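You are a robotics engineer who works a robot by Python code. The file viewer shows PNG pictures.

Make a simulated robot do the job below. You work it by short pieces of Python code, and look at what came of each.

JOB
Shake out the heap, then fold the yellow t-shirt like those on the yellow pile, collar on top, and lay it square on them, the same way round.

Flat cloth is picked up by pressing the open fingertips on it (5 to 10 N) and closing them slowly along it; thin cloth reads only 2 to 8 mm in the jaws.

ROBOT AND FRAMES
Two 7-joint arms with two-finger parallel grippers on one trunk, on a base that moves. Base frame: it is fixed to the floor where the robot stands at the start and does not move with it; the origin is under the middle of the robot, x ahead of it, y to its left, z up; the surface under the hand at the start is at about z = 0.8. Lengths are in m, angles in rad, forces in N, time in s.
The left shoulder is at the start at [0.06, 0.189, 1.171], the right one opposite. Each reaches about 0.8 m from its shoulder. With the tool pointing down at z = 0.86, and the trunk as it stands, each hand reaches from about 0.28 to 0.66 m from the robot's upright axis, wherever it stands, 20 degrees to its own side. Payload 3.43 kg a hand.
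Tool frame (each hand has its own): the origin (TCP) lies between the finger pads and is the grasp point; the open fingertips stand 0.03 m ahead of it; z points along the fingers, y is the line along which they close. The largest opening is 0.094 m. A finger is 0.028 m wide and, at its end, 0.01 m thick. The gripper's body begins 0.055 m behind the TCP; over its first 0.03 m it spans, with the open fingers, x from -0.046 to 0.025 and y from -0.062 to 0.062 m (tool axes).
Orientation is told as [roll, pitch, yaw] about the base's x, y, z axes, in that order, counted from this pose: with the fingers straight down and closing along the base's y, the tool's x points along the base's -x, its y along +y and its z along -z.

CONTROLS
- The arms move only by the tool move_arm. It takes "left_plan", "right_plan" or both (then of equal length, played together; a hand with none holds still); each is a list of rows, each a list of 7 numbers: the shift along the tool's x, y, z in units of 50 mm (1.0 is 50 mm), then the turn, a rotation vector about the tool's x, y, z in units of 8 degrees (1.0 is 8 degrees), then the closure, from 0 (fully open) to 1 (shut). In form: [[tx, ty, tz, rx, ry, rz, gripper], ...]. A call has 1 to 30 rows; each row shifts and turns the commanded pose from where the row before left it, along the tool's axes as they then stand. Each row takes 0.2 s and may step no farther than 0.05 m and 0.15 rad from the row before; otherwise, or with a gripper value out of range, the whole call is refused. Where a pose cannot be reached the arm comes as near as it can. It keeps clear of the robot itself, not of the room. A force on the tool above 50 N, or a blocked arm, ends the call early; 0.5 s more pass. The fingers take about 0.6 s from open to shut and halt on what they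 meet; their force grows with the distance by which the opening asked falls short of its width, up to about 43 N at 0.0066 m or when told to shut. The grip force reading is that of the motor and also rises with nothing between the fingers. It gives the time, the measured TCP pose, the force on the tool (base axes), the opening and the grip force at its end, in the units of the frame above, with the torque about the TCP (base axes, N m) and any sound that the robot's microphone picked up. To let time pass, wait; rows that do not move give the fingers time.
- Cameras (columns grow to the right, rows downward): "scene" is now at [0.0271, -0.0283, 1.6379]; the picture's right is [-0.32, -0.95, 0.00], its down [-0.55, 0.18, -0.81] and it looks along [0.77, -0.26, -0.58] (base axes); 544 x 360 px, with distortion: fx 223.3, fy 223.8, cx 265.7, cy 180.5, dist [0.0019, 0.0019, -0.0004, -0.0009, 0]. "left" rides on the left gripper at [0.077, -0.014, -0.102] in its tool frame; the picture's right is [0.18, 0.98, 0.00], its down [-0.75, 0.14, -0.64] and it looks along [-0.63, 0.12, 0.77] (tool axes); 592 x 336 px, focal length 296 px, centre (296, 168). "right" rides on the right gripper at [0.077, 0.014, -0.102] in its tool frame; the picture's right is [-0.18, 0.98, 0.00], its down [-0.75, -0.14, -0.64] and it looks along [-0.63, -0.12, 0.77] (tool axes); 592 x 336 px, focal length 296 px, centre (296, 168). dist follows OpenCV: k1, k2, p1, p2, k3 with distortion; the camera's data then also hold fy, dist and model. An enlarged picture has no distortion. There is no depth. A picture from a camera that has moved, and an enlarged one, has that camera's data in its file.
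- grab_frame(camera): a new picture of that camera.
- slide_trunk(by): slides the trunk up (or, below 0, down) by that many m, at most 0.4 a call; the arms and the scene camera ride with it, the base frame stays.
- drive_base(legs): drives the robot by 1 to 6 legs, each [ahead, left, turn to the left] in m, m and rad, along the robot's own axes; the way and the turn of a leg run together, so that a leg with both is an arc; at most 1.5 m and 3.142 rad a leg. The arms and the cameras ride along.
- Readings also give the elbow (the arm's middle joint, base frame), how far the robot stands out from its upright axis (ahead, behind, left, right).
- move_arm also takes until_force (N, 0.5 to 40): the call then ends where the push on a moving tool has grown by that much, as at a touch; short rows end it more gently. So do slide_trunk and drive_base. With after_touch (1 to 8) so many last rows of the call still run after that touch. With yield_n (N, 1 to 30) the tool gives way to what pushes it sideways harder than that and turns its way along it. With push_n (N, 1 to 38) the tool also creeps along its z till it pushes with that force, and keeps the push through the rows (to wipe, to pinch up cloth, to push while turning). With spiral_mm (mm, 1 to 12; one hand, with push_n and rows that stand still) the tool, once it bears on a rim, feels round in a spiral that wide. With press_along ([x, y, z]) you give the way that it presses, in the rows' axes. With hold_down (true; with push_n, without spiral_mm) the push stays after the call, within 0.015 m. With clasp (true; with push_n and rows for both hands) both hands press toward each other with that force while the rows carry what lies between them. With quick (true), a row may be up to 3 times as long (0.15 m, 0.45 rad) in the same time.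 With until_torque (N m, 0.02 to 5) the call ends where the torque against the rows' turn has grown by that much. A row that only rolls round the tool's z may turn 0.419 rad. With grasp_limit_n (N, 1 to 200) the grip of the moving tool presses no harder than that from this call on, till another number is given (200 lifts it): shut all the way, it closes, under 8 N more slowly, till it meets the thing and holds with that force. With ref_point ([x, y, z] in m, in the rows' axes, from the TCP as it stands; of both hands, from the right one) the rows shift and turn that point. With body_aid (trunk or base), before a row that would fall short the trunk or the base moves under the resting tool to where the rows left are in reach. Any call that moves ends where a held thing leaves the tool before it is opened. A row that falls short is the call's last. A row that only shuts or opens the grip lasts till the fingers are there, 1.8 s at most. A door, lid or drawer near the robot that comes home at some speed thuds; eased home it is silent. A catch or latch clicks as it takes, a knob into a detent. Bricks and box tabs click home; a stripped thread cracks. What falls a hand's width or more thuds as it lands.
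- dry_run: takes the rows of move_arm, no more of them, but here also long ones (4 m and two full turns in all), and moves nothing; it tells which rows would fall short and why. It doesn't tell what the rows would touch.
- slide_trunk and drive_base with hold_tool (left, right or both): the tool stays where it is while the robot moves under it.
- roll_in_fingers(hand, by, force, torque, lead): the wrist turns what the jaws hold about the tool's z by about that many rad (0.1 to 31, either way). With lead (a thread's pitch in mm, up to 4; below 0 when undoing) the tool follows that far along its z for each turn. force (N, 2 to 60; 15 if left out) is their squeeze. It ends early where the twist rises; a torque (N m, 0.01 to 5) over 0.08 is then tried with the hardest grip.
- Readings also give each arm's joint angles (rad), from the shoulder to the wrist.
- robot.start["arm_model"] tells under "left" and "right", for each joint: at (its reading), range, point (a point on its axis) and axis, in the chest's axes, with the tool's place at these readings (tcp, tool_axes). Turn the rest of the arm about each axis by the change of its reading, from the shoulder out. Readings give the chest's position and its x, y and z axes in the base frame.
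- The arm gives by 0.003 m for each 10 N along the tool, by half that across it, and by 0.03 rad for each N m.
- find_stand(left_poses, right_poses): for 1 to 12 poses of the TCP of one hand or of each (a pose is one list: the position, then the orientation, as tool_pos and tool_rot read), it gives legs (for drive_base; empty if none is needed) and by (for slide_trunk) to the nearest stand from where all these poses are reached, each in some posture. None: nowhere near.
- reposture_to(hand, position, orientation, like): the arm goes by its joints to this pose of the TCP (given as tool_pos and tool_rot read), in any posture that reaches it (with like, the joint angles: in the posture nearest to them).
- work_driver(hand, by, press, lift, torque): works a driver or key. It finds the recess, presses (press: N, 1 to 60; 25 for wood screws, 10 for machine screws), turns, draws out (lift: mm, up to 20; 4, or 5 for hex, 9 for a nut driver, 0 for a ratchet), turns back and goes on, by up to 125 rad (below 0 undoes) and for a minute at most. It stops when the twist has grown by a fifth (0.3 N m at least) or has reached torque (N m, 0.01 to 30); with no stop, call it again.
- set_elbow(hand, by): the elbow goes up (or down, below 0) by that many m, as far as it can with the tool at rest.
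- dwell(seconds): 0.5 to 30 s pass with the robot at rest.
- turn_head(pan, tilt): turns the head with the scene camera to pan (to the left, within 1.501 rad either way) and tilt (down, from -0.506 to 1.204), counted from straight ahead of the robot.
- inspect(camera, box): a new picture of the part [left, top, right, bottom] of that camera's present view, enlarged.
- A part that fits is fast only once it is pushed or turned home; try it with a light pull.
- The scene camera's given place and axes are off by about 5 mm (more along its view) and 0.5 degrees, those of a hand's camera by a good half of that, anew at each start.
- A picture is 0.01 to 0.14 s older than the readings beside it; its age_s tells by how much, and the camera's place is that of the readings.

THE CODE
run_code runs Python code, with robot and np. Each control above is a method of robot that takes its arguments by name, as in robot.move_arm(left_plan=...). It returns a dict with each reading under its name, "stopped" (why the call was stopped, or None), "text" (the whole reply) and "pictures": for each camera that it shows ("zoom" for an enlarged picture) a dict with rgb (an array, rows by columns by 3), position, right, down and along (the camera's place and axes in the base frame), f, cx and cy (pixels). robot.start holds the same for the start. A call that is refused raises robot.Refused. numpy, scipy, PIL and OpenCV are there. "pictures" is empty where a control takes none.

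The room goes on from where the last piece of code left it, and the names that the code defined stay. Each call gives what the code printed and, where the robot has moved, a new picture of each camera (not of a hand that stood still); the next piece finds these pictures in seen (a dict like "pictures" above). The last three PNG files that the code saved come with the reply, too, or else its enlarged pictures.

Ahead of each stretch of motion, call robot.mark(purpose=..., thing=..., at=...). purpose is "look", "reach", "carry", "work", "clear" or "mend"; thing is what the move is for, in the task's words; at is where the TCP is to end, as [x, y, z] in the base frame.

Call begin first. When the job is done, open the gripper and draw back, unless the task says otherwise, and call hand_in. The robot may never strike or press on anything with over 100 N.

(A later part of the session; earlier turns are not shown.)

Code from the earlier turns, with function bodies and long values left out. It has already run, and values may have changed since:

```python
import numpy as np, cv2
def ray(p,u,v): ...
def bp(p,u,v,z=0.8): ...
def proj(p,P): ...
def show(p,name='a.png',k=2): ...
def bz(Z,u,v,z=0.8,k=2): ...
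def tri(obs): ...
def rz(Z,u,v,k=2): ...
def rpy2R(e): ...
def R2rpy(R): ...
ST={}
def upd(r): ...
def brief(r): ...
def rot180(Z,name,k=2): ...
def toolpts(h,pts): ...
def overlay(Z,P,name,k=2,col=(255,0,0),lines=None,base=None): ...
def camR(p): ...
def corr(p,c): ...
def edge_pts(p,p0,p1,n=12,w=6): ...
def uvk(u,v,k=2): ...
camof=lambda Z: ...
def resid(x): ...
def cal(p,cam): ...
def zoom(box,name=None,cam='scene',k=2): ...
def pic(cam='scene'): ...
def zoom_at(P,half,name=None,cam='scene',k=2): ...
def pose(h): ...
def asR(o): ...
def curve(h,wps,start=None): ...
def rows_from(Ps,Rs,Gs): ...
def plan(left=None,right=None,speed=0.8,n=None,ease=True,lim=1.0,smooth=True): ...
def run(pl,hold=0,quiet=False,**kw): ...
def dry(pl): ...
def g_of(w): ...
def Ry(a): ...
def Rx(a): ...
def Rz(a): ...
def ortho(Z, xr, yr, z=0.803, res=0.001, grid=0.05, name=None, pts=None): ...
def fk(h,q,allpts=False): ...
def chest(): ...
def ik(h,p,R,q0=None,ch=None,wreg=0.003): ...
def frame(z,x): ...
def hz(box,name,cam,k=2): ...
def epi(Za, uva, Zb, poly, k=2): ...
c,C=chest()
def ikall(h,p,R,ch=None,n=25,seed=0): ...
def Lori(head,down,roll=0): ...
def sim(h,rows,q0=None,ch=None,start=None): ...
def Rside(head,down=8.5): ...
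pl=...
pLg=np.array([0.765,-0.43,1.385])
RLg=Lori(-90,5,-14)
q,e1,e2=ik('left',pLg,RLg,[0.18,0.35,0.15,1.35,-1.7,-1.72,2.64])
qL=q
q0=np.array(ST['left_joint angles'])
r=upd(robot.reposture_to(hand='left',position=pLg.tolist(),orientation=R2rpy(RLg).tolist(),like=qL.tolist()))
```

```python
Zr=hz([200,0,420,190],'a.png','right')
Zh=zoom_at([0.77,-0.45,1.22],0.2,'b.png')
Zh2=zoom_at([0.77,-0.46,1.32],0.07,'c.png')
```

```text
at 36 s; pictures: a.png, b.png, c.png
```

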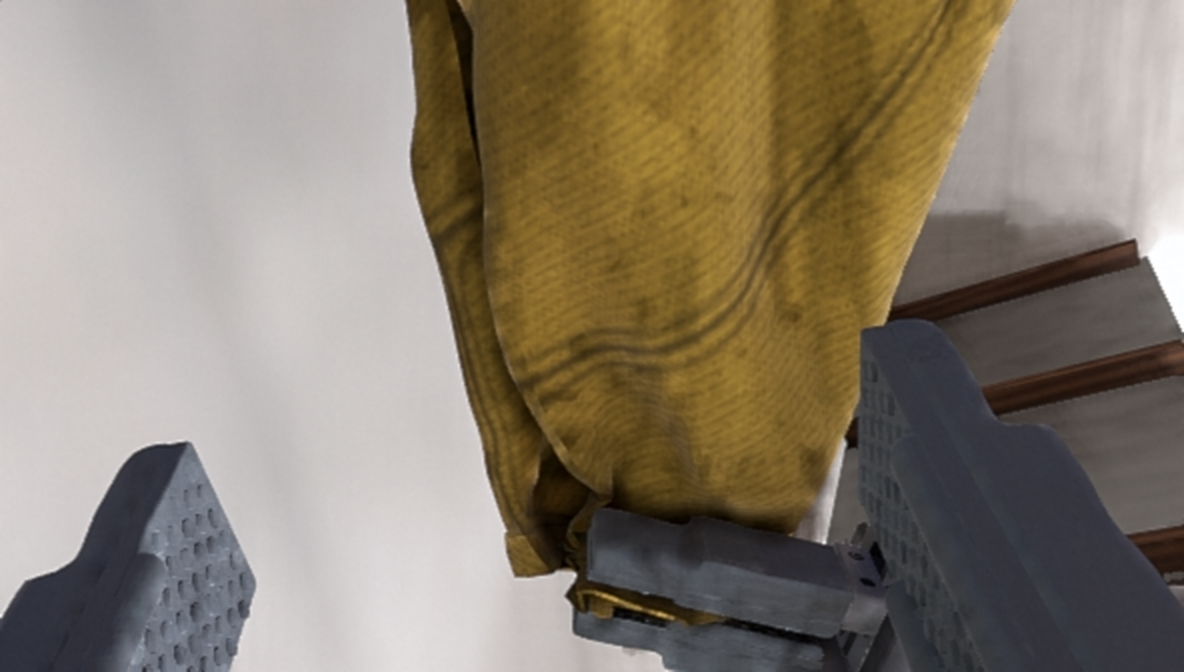

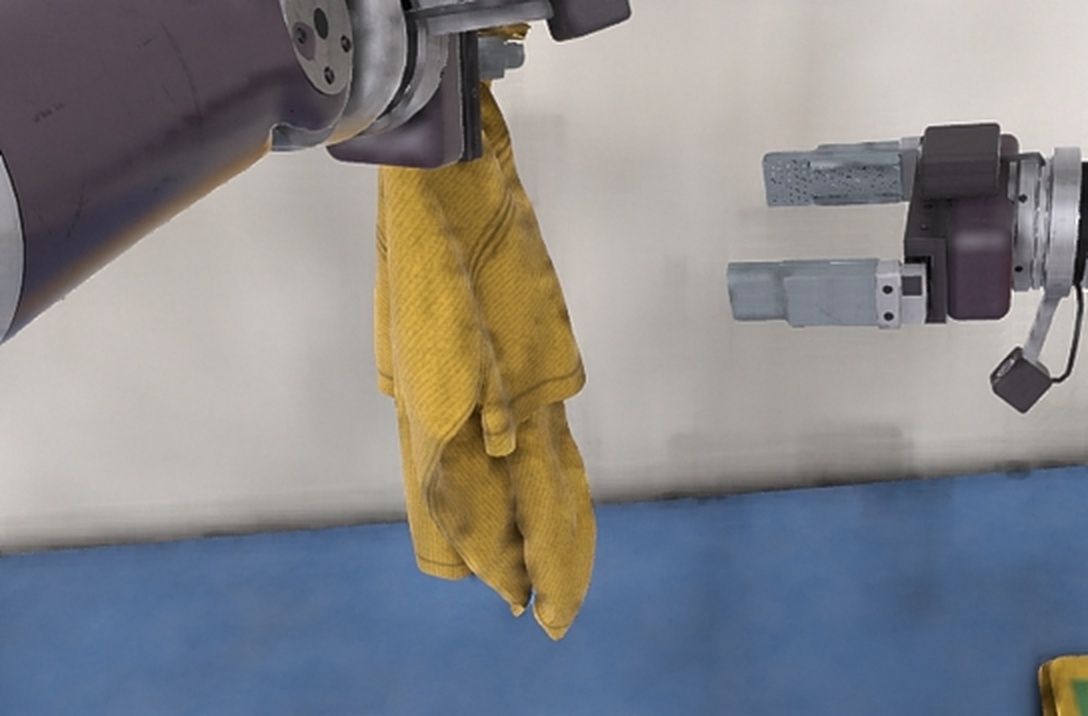

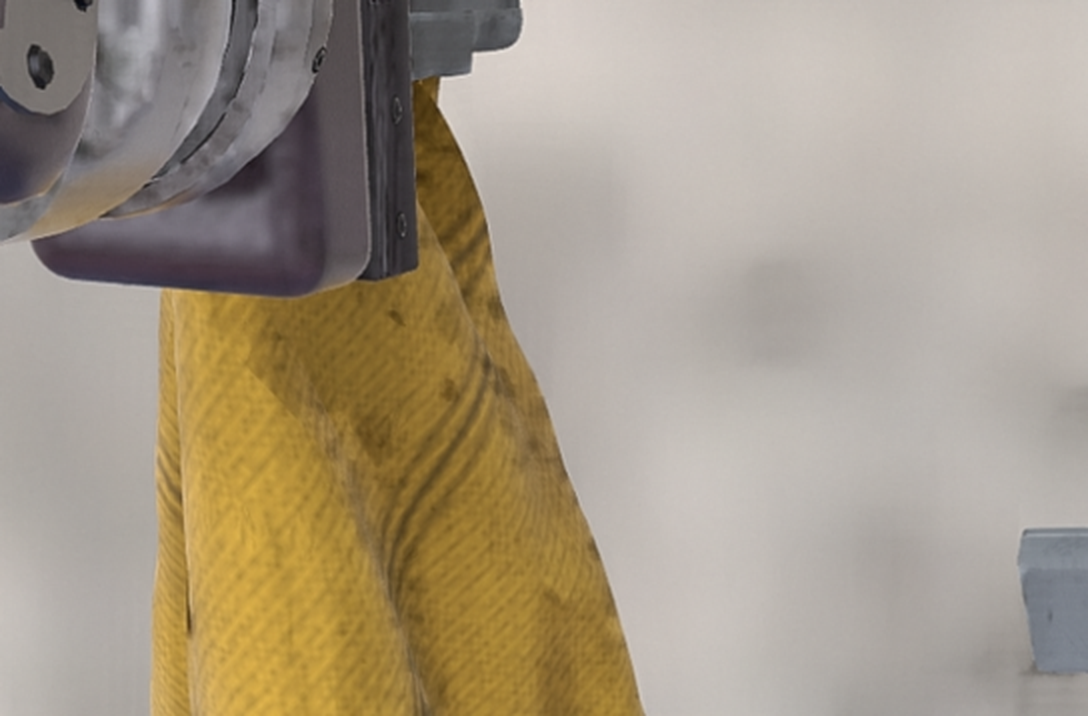

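```python
pL,RL=pose('left')
sh=chest()[0]+chest()[1]@np.array([0.0592,0.1885,0]);hd=np.degrees(np.arctan2(pL[1]-sh[1],pL[0]-sh[0]));print(hd)
for up,dh in ((-2,0),(5,0),(5,-0.5),(5,0.5),(12,0)):
    pl=plan(left=[(pL,Lori(hd+dh,17,0)),(pL,Lori(hd+dh,-up,0)),([0.785,-0.435,1.385],Lori(-50,-up+2,-7)),([0.765,-0.43,1.385],Lori(-90,5,-14))],speed=0.85)
    print(up,dh,end=' ');d=dry(pl)
```

```text
-16.39514388457345
-2 0 15 rows: every row is in reach
5 0 16 rows: every row is in reach
5 -0.5 16 rows: every row is in reach
5 0.5 16 rows: every row is in reach
12 0 17 rows: every row is in reach
at 36 s; pictures: scene
```

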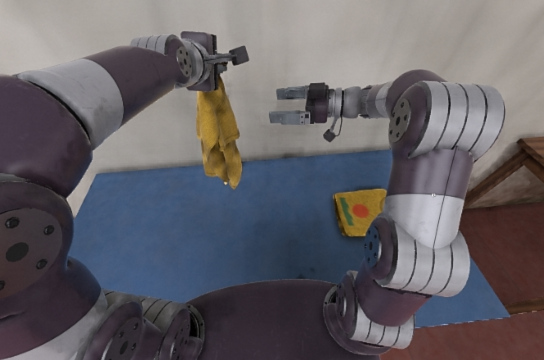

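```python
pR,RR_=pose('right')
pl=plan(left=[(pL,Lori(hd,17,0)),(pL,Lori(hd,-3,0)),([0.785,-0.435,1.385],Lori(-50,-1,-7)),([0.765,-0.43,1.385],Lori(-90,5,-14))],
        right=[(pR,Rside(73)),([0.773,-0.594,1.287],Rside(77)),([0.77,-0.59,1.292],Rside(83)),([0.768,-0.585,1.297],Rside(90))],speed=0.8)
d=dry(pl)
if 'every row' in d['text']:
    robot.mark(purpose='work',thing='turn the hanging t-shirt so its shoulder faces the right hand',at=[0.765,-0.43,1.385])
    r=run(pl);print(r['left_joint angles'],r['right_joint angles'])
```

```text
16 rows: every row is in reach
left pos [0.7647, -0.4295, 1.3856] rot [-1.482, -0.244, -0.019] F [-0.4, 1.3, -0.6] w 0.0085 gf 19.4
right pos [0.7676, -0.585, 1.2973] rot [0.028, -1.421, 1.545] F [0.3, 0.0, 0.2] w 0.0939 gf 0.0
t 39.9 stopped None base [0.2711, -0.4909, -0.003] chest [0.2717, -0.4922, 1.1698]
  >> ["left joints allow a turn about the tool's z of: [5.76, -0.349]", "right joints allow a turn about the tool's z of: [1.92, -4.189]"]
[0.183, 0.435, 0.023, 1.375, -1.702, -1.719, 2.613] [0.236, 0.405, 0.291, 1.325, -1.812, -1.719, 1.087]
at 40 s; pictures: scene, right, left
```

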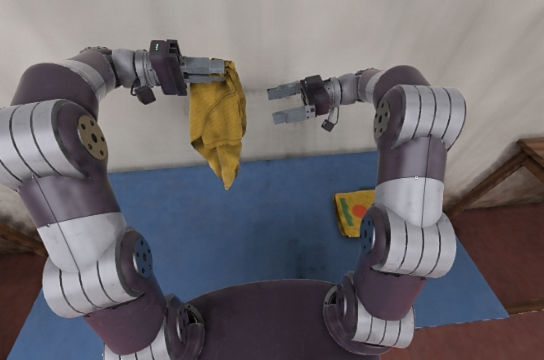

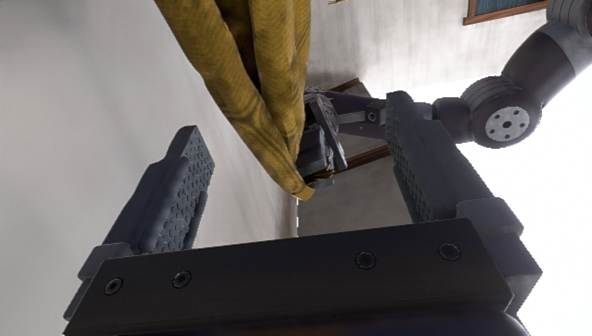

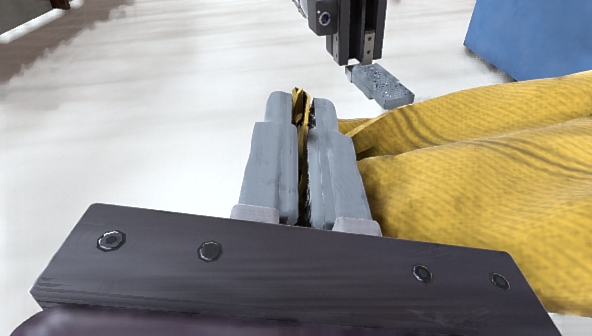

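```python
Zr=hz([120,0,420,210],'a.png','right')
Zl=hz([320,40,592,230],'b.png','left')
Zh=zoom_at([0.77,-0.45,1.29],0.11,'c.png')
```

```text
at 41 s; pictures: a.png, b.png, c.png
```

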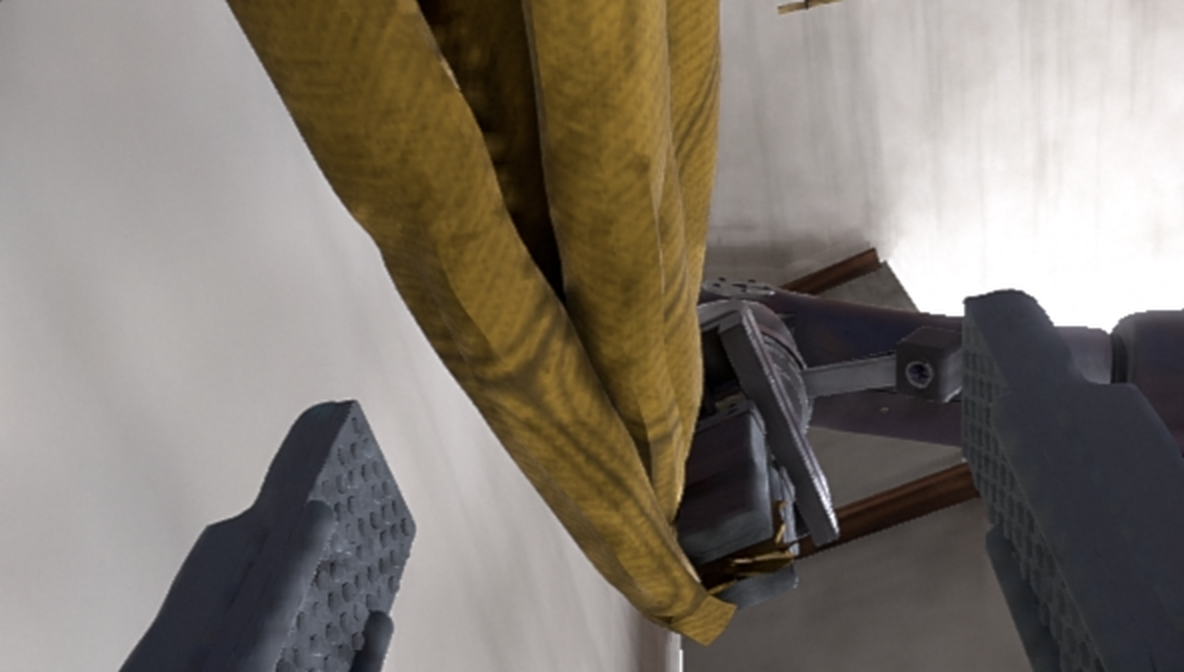

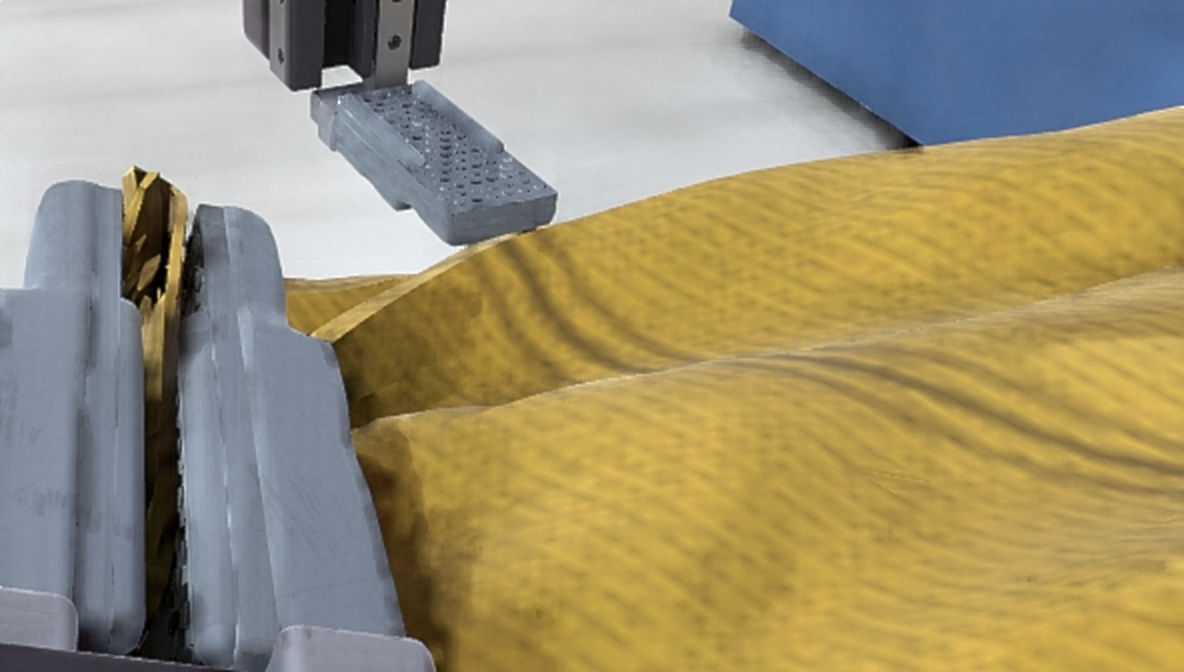

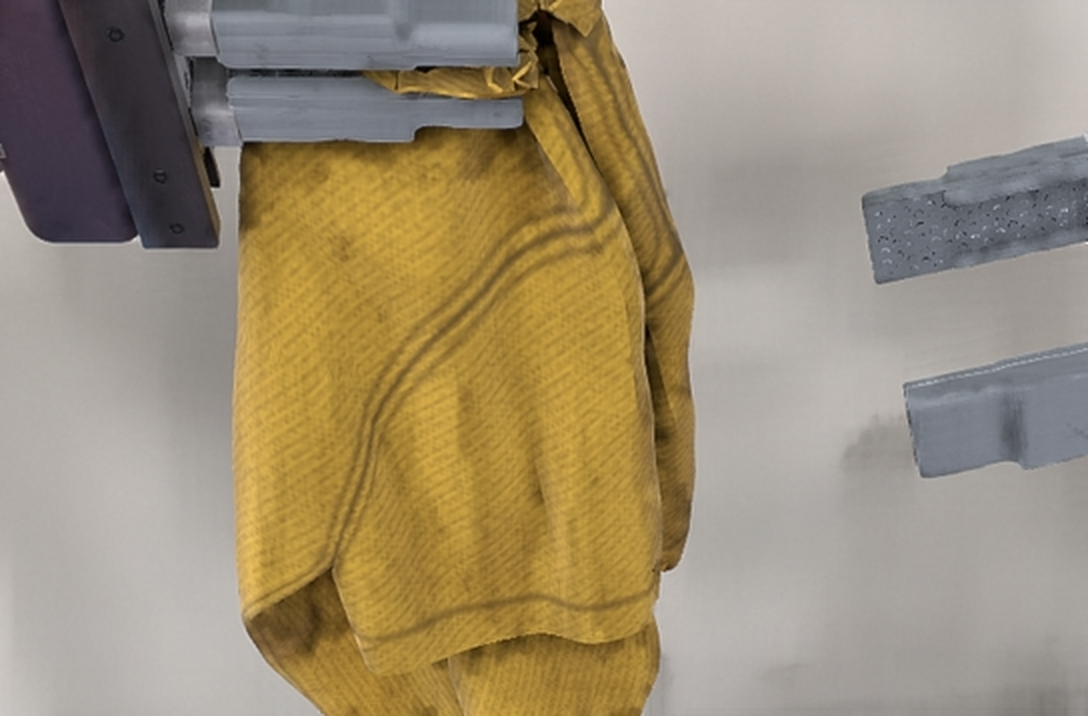

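```python
print('B tip',tri([rz(Zr,512,383),rz(Zh,679,258)]))
print('B collar',tri([rz(Zr,690,600),rz(Zh,600,30)]))
print('A tip',tri([rz(Zl,503,240),rz(Zh,606,212)]),tri([rz(Zr,655,425),rz(Zh,606,212)]),tri([rz(Zr,655,425),rz(Zl,503,240)]))
rA=[(545,75),(580,140),(606,200),(632,255),(645,320),(652,420),(660,540)]
rB=[(603,25),(640,130),(675,230),(693,290),(692,400),(692,520)]
for uv in [(670,490),(655,425),(625,330),(605,230),(595,120),(590,10)]: print('A',uv,epi(Zr,uv,Zh,rA))
for uv in [(650,550),(580,450),(512,383),(450,300),(400,180),(340,60)]: print('B',uv,epi(Zr,uv,Zh,rB))
for uv in [(350,315),(420,272),(503,238),(600,212),(750,172),(900,150)]: print('Al',uv,epi(Zl,uv,Zh,rA))
Zr2=hz([230,60,330,190],'a.png','right')
```

```text
B tip (array([ 0.8061, -0.4959,  1.3024]), [0.004, 0.004])
B collar (array([ 0.7808, -0.4799,  1.383 ]), [0.0006, 0.0006])
A tip (array([ 0.7776, -0.4743,  1.3273]), [0.004, 0.004]) (array([ 0.7807, -0.4749,  1.3308]), [0.0006, 0.0006]) (array([ 0.7797, -0.4823,  1.324 ]), [0.0037, 0.0037])
A (670, 490) (array([ 0.7815, -0.4693,  1.3538]), [0.0001, 0.0001], array([576.4103, 133.3333]))
A (655, 425) (array([ 0.7809, -0.4759,  1.3309]), [0.0001, 0.0001], array([610.    , 208.4615]))
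A (625, 330) (array([ 0.7824, -0.4813,  1.3031]), [0.0, 0.0], array([639., 290.]))
A (605, 230) (array([ 0.7819, -0.4815,  1.2795]), [0.0001, 0.0001], array([647.6923, 358.4615]))
A (595, 120) (array([ 0.7791, -0.4804,  1.2571]), [0.0, 0.0], array([652.2051, 423.0769]))
A (590, 10) (array([ 0.7755, -0.4794,  1.2369]), [0.0001, 0.0001], array([656.1026, 481.5385]))
B (650, 550) (array([ 0.7881, -0.4842,  1.3628]), [0.0, 0.0], array([624.8205,  86.9231]))
B (580, 450) (array([ 0.7982, -0.4906,  1.3278]), [0.0, 0.0], array([658.8462, 183.8462]))
B (512, 383) (array([ 0.8091, -0.4937,  1.3069]), [0.0, 0.0], array([674.1026, 227.4359]))
B (450, 300) (array([ 0.8163, -0.4969,  1.2848]), [0.0, 0.0], array([689.3077, 277.6923]))
B (400, 180) (array([ 0.8192, -0.4958,  1.2593]), [0.0001, 0.0001], array([692.5385, 340.7692]))
B (340, 60) (array([ 0.824 , -0.4939,  1.2361]), [0.0, 0.0], array([692.0769, 391.5385]))
Al (350, 315) (array([ 0.7847, -0.4701,  1.3493]), [0.0, 0.0], array([581.3333, 143.0769]))
Al (420, 272) (array([ 0.7804, -0.4743,  1.3369]), [0.0001, 0.0001], array([602.    , 190.7692]))
Al (503, 238) (array([ 0.7784, -0.4794,  1.3214]), [0.0, 0.0], array([626.    , 242.3077]))
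Al (600, 212) (array([ 0.7766, -0.4817,  1.3043]), [0.0001, 0.0001], array([640.3333, 296.6667]))
Al (750, 172) (array([ 0.7716, -0.4815,  1.2799]), [0.0, 0.0], array([648.9487, 376.4103]))
Al (900, 150) (array([ 0.7695, -0.4803,  1.2559]), [0.0, 0.0], array([653.641 , 444.6154]))
at 41 s; pictures: a.png
```

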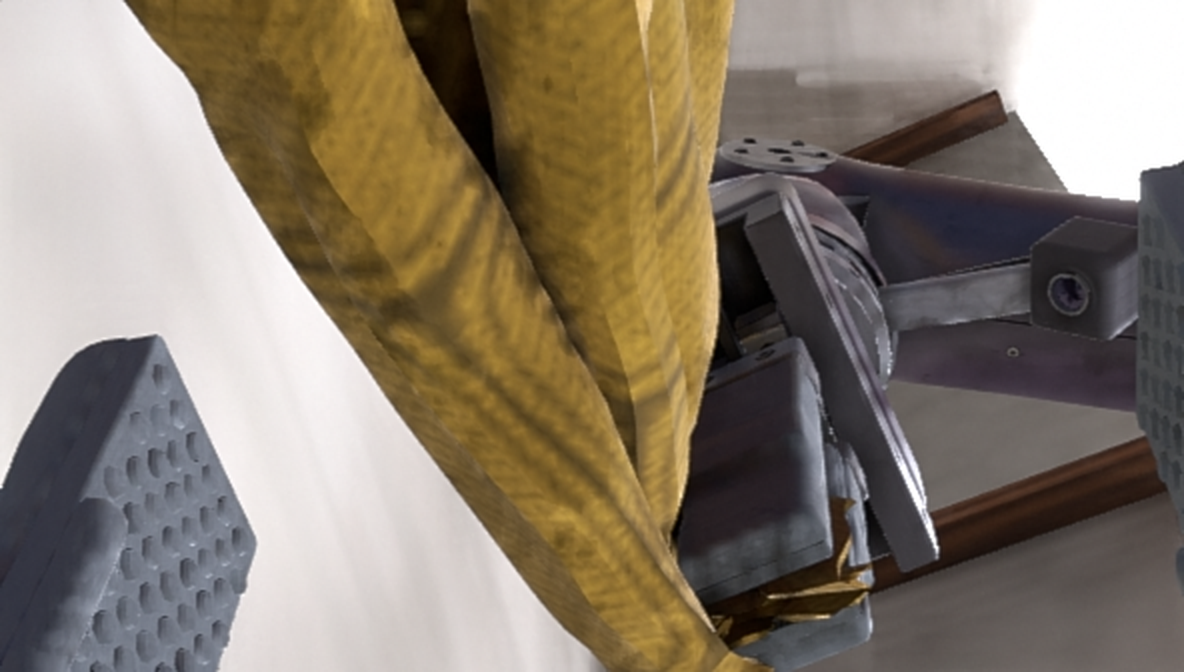

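```python
def at_y(Z,uv,y):
    o,d=rz(Z,*uv);return o+d*(y-o[1])/d[1]
for a,b in (((565,290),(565,305)),((548,200),(505,215)),((540,100),(470,110)),((527,10),(420,10))):
    print(at_y(Zr,a,-0.468),at_y(Zr,b,-0.48))
robot.mark(purpose='reach',thing='left shoulder of the yellow t-shirt',at=[0.777,-0.484,1.316])
r=run(plan(right=[([0.777,-0.532,1.282],Rside(88,10),g_of(0.038))],n=5))
Zr=hz([150,0,450,210],'a.png','right')
Zh=zoom_at([0.78,-0.48,1.29],0.09,'c.png')
```

```text
[ 0.7968 -0.468   1.2949] [ 0.7953 -0.48    1.2951]
[ 0.7956 -0.468   1.2735] [ 0.8036 -0.48    1.2727]
[ 0.7919 -0.468   1.2523] [ 0.805  -0.48    1.2505]
[ 0.7902 -0.468   1.2348] [ 0.8095 -0.48    1.2307]
left pos [0.7651, -0.4293, 1.3854] rot [-1.482, -0.244, -0.019] F [-0.3, 1.4, -0.6] w 0.0085 gf 19.5
right pos [0.7775, -0.532, 1.282] rot [0.024, -1.4, 1.515] F [0.4, 0.1, 0.3] w 0.0379 gf 0.0
t 42.8 stopped None base [0.2711, -0.4909, -0.003] chest [0.2719, -0.492, 1.1698]
  >> ["right joints allow a turn about the tool's z of: [1.92, -4.189]"]
at 43 s; pictures: scene, right, a.png, c.png
```

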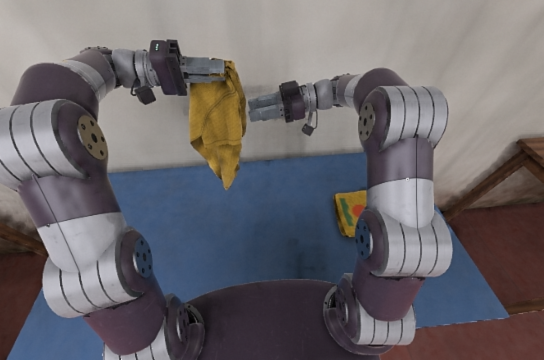

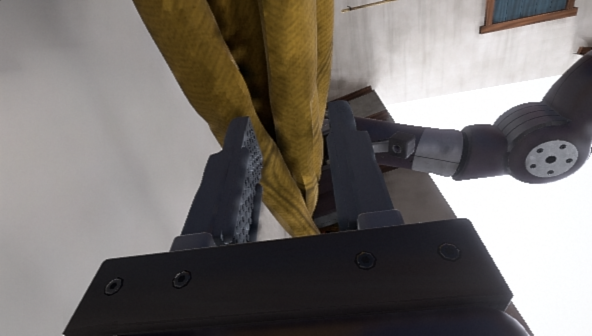

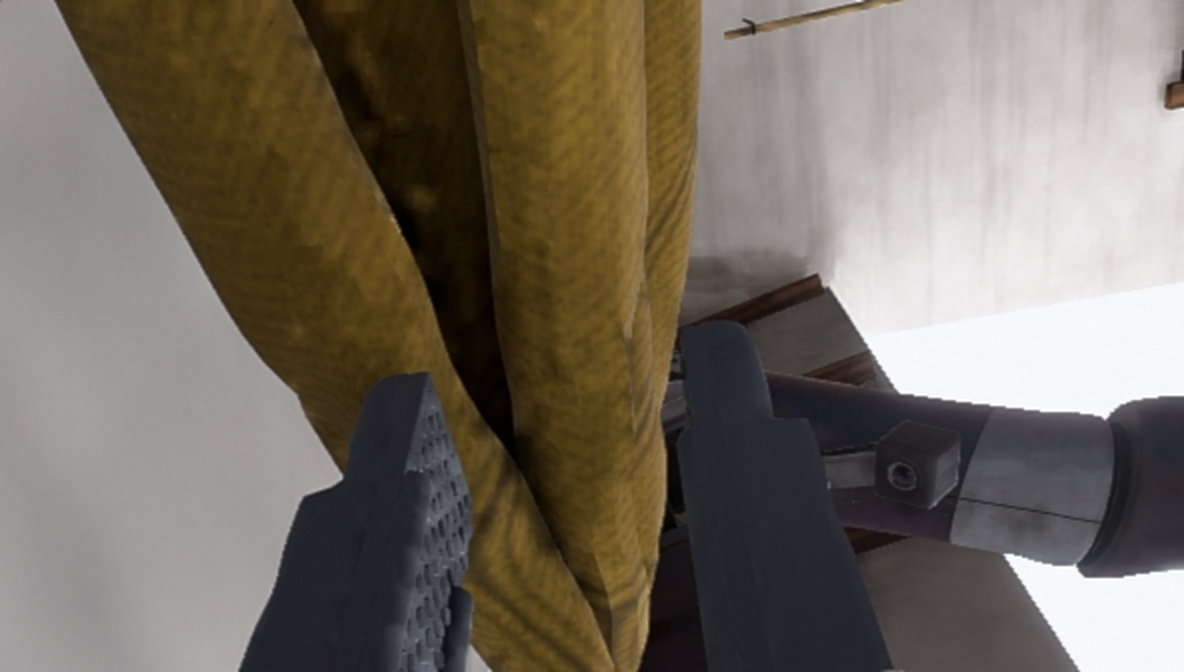

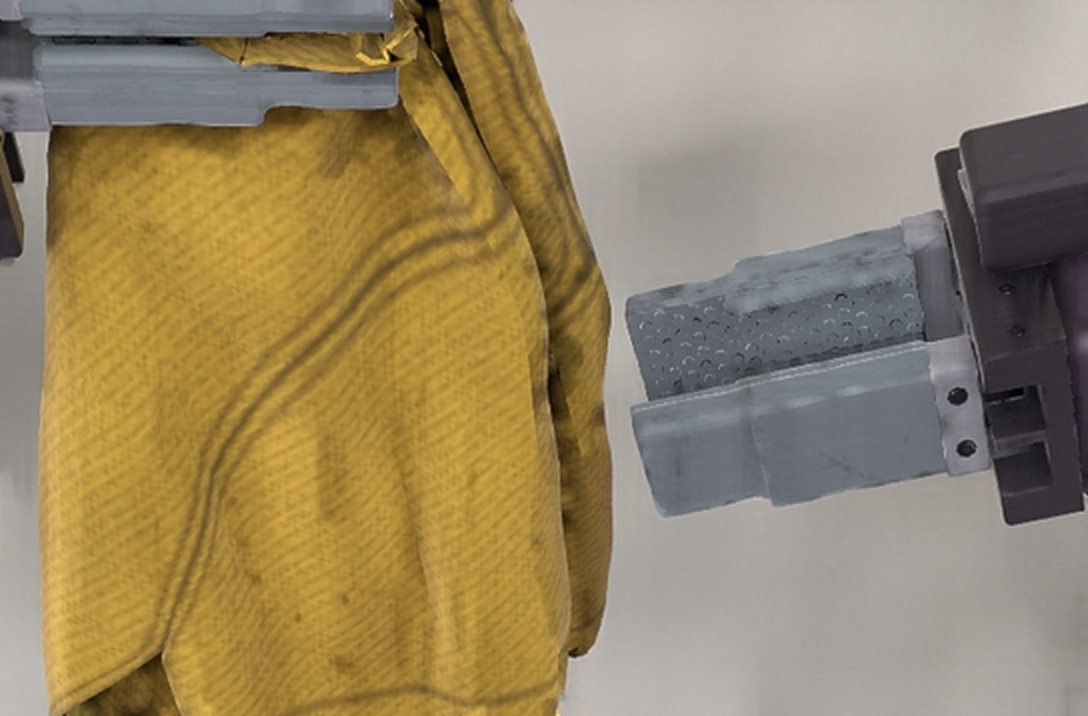

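```python
r=run(plan(right=[([0.778,-0.497,1.279],),([0.778,-0.486,1.292],),([0.777,-0.482,1.319],Rside(88,13))],n=7))
Zr=hz([150,0,450,230],'a.png','right')
Zh=zoom_at([0.78,-0.48,1.31],0.09,'c.png')
Zl=hz([320,40,592,230],'b.png','left')
```

```text
left pos [0.7649, -0.429, 1.3855] rot [-1.482, -0.246, -0.019] F [-0.5, 1.4, -0.4] w 0.0085 gf 20.2
right pos [0.7763, -0.4818, 1.3183] rot [-0.035, -1.342, 1.567] F [0.3, 0.0, 0.2] w 0.0379 gf 0.1
t 44.5 stopped None base [0.2711, -0.4909, -0.003] chest [0.2717, -0.4918, 1.1698]
  >> ["right joints allow a turn about the tool's z of: [1.745, -4.363]"]
at 45 s; pictures: scene, right, a.png, c.png, b.png
```

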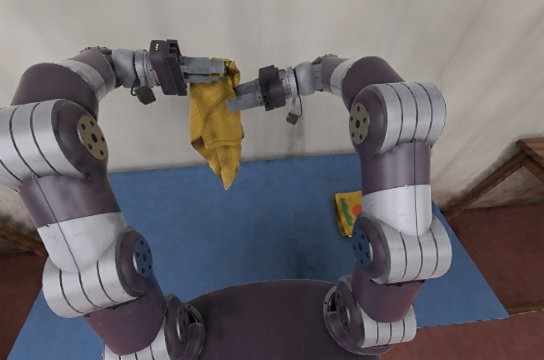

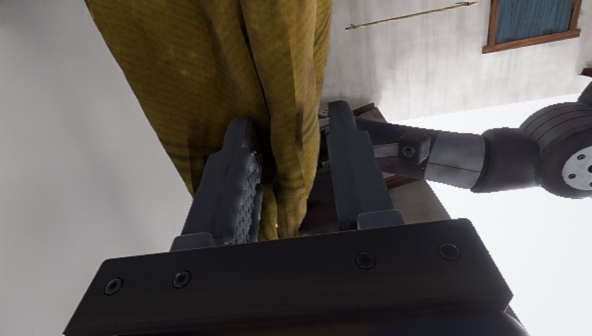

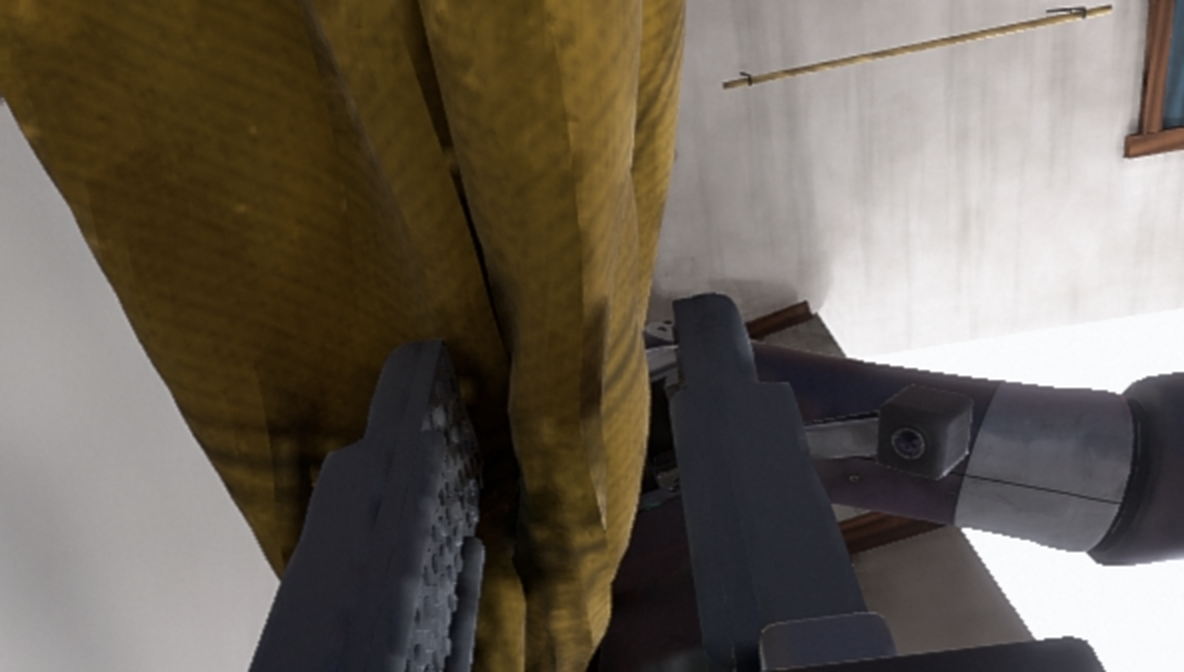

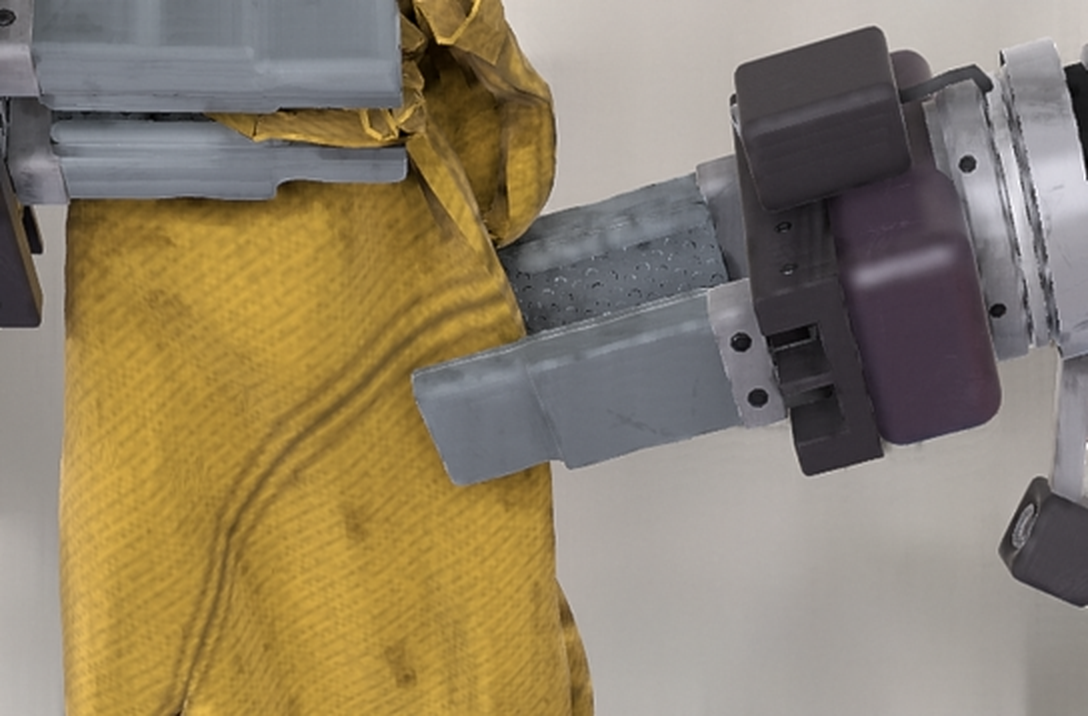

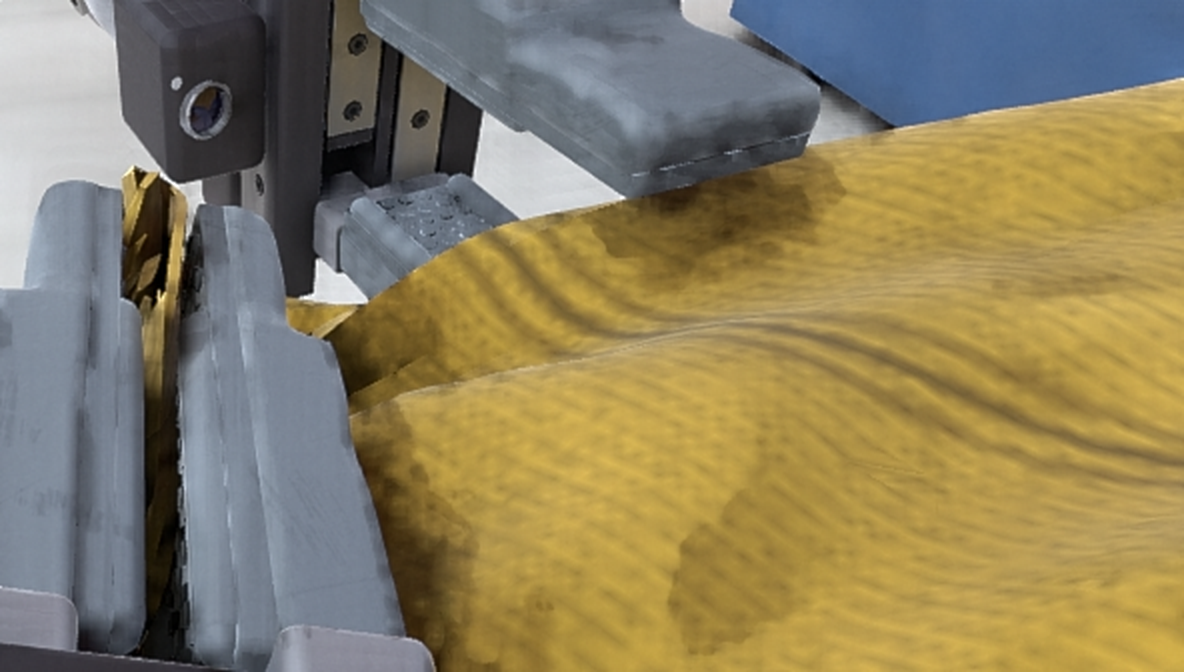

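```python
r=run(dict(right_plan=[[0,0,0,0,0,0,1.0]]))
Zr=hz([150,0,450,230],'a.png','right')
Zh=zoom_at([0.78,-0.48,1.31],0.09,'c.png')
```

```text
left pos [0.7651, -0.4291, 1.3854] rot [-1.482, -0.244, -0.019] F [-0.5, 1.3, -0.6] w 0.0085 gf 19.5
right pos [0.7769, -0.4816, 1.3181] rot [-0.03, -1.342, 1.562] F [0.4, 0.0, 0.0] w 0.0034 gf 43.1
t 45.7 stopped None base [0.2711, -0.4909, -0.003] chest [0.2718, -0.4919, 1.1698]
  >> ["right joints allow a turn about the tool's z of: [1.745, -4.363]"]
at 46 s; pictures: scene, right, a.png, c.png
```

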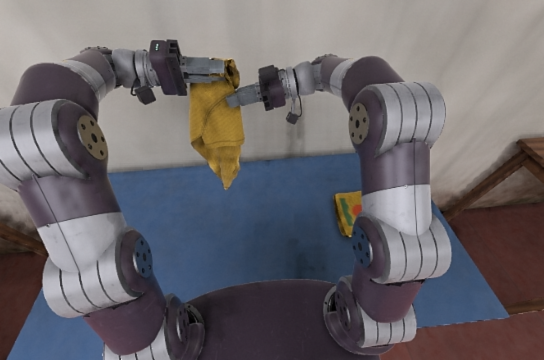

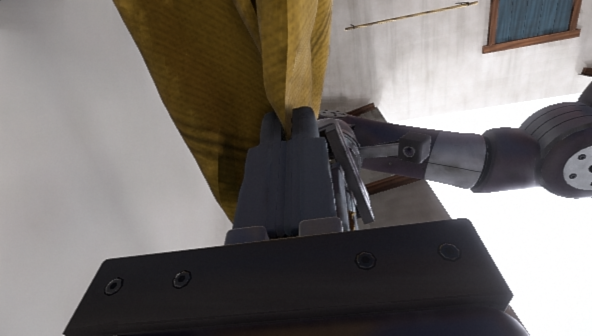

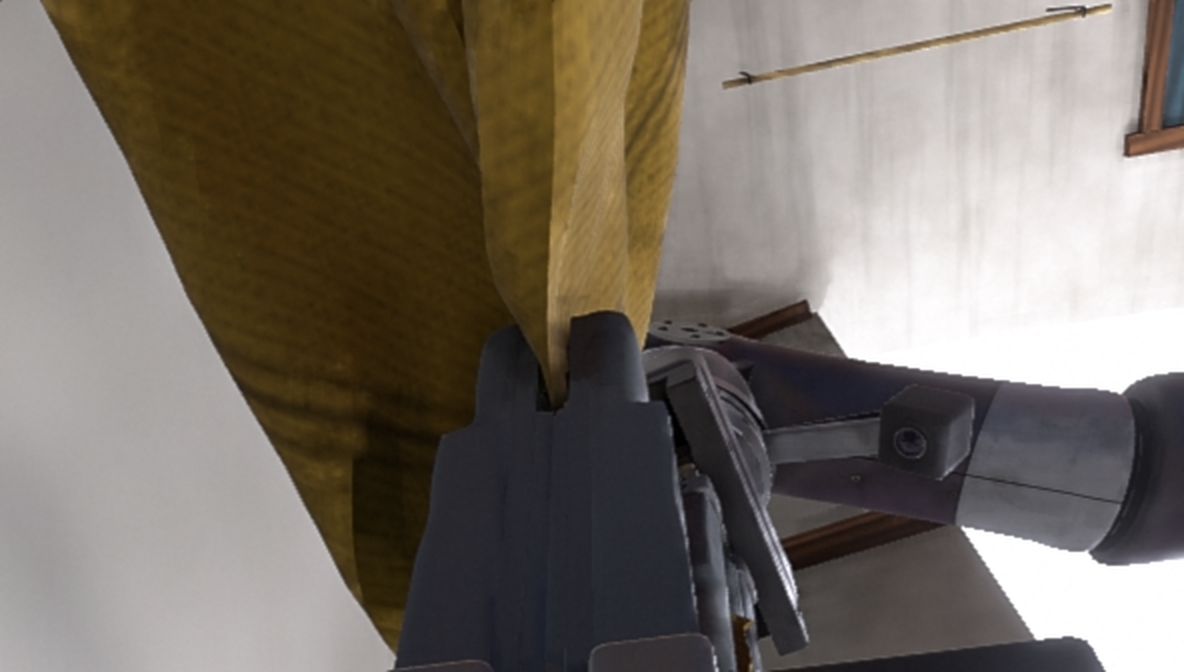

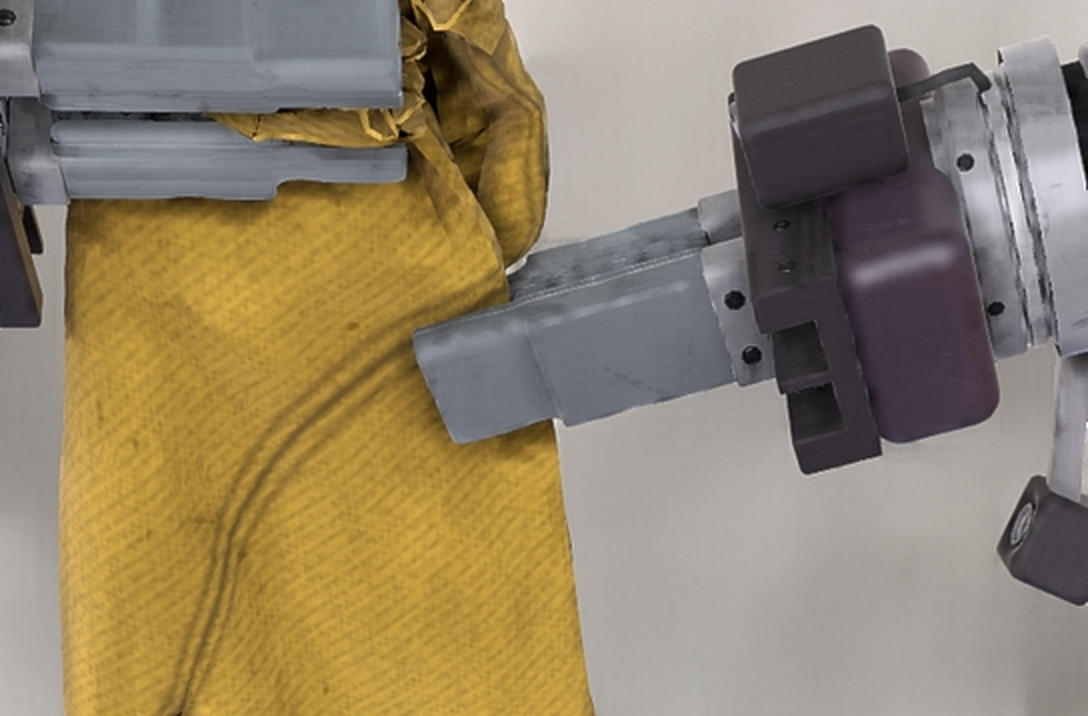

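```python
robot.mark(purpose='work',thing='raise the t-shirt to hang it from its shoulder',at=[0.777,-0.482,1.418])
r=upd(robot.slide_trunk(by=0.10));brief(r)
pL,RL=pose('left');pR,RR_=pose('right')
pl=plan(left=[(pL+[0,-0.012,-0.035],Lori(-88,5,-14),1.0),(pL+[0,-0.012,-0.05],Lori(-86,8,-14),0.6),(pL+[-0.01,0.03,-0.08],Lori(-80,15,-20),0.4),([0.745,-0.37,1.17],Rside(-78,12),0.3)],
        right=[(pR+[0,-0.035,0.0],Rside(90,38)),(pR+[-0.003,-0.055,0.003],Rside(90,50)),(pR+[-0.012,-0.11,0.008],Rside(90,60)),([0.76,-0.60,1.43],Rside(90,62))],speed=0.7)
print(sim('left',pl['left_plan'])[-1],sim('right',pl['right_plan'])[-1])
d=dry(pl)
```

```text
left pos [0.7661, -0.4292, 1.4845] rot [-1.482, -0.244, -0.019] F [-0.5, 1.4, -0.6] w 0.0085 gf 19.6
right pos [0.7775, -0.4817, 1.4174] rot [-0.028, -1.342, 1.562] F [0.3, 0.2, 0.2] w 0.0034 gf 42.9
t 48.2 stopped None base [0.2711, -0.4909, -0.003] chest [0.2721, -0.4918, 1.2703]
[ 0.3395  0.5771  0.5426  1.5722 -1.775  -1.4369  0.449   0.      0.    ] [ 0.0311  0.4295  0.01    1.0078 -2.6489 -1.695   1.5978  0.      0.    ]
21 rows: every row is in reach
at 49 s; pictures: scene, right, left
```

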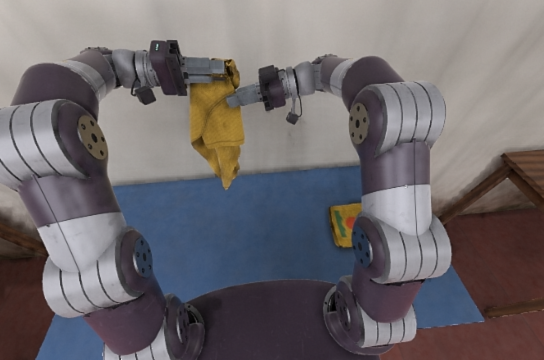

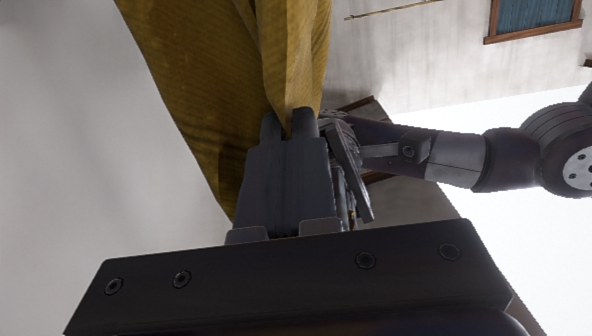

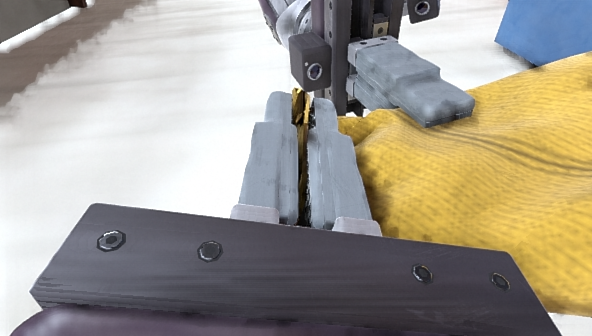

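```python
pl=plan(left=[(pL+[0,-0.012,-0.035],Lori(-88,5,-14),0.8),(pL+[0,-0.012,-0.05],Lori(-86,8,-14),0.55),(pL+[-0.01,0.03,-0.08],Lori(-80,15,-20),0.4),([0.745,-0.37,1.17],Rside(-78,12),0.3)],
        right=[(pR+[0,-0.035,0.0],Rside(90,38)),(pR+[-0.003,-0.055,0.003],Rside(90,50)),(pR+[-0.012,-0.11,0.008],Rside(90,60)),([0.76,-0.60,1.43],Rside(90,62))],speed=0.7)
for row in pl['left_plan'][:2]: row[6]=1.0
robot.mark(purpose='reach',thing='let go of the collar and go to the other shoulder of the t-shirt',at=[0.745,-0.37,1.17])
r=run(pl)
```

```text
left pos [0.7433, -0.3701, 1.1704] rot [0.01, -1.36, -1.372] F [-0.2, 1.4, 0.5] w 0.0657 gf 0.1
right pos [0.7584, -0.5998, 1.4317] rot [0.0, -0.485, 1.564] F [0.2, 0.2, -0.4] w 0.0032 gf 43.2
t 53.8 stopped None base [0.2711, -0.4909, -0.003] chest [0.2718, -0.4918, 1.2704]
  >> ["left joints allow a turn about the tool's z of: [3.665, -2.618]", "right joints allow a turn about the tool's z of: [1.396, -4.538]"]
at 54 s; pictures: scene, right, left
```

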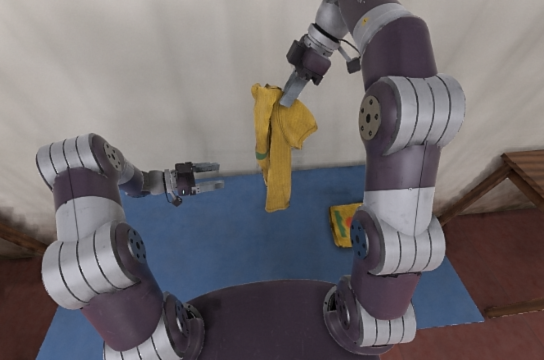

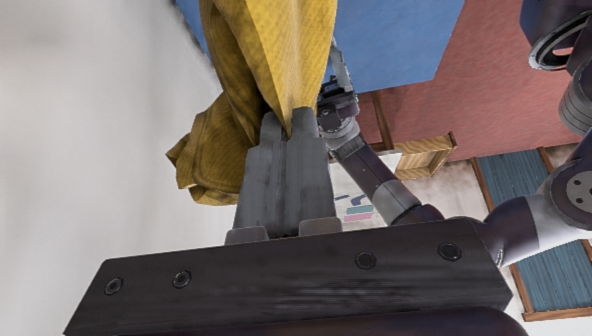

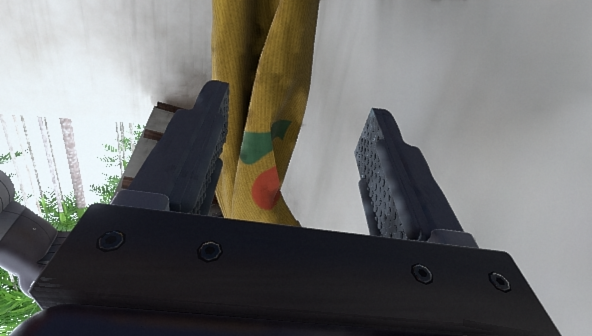

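```python
Zh=zoom_at([0.77,-0.57,1.37],0.11,'a.png')
Zr=hz([130,0,400,230],'b.png','right')
Zh2=zoom_at([0.77,-0.57,1.22],0.26,'c.png')
```

```text
at 55 s; pictures: a.png, b.png, c.png
```

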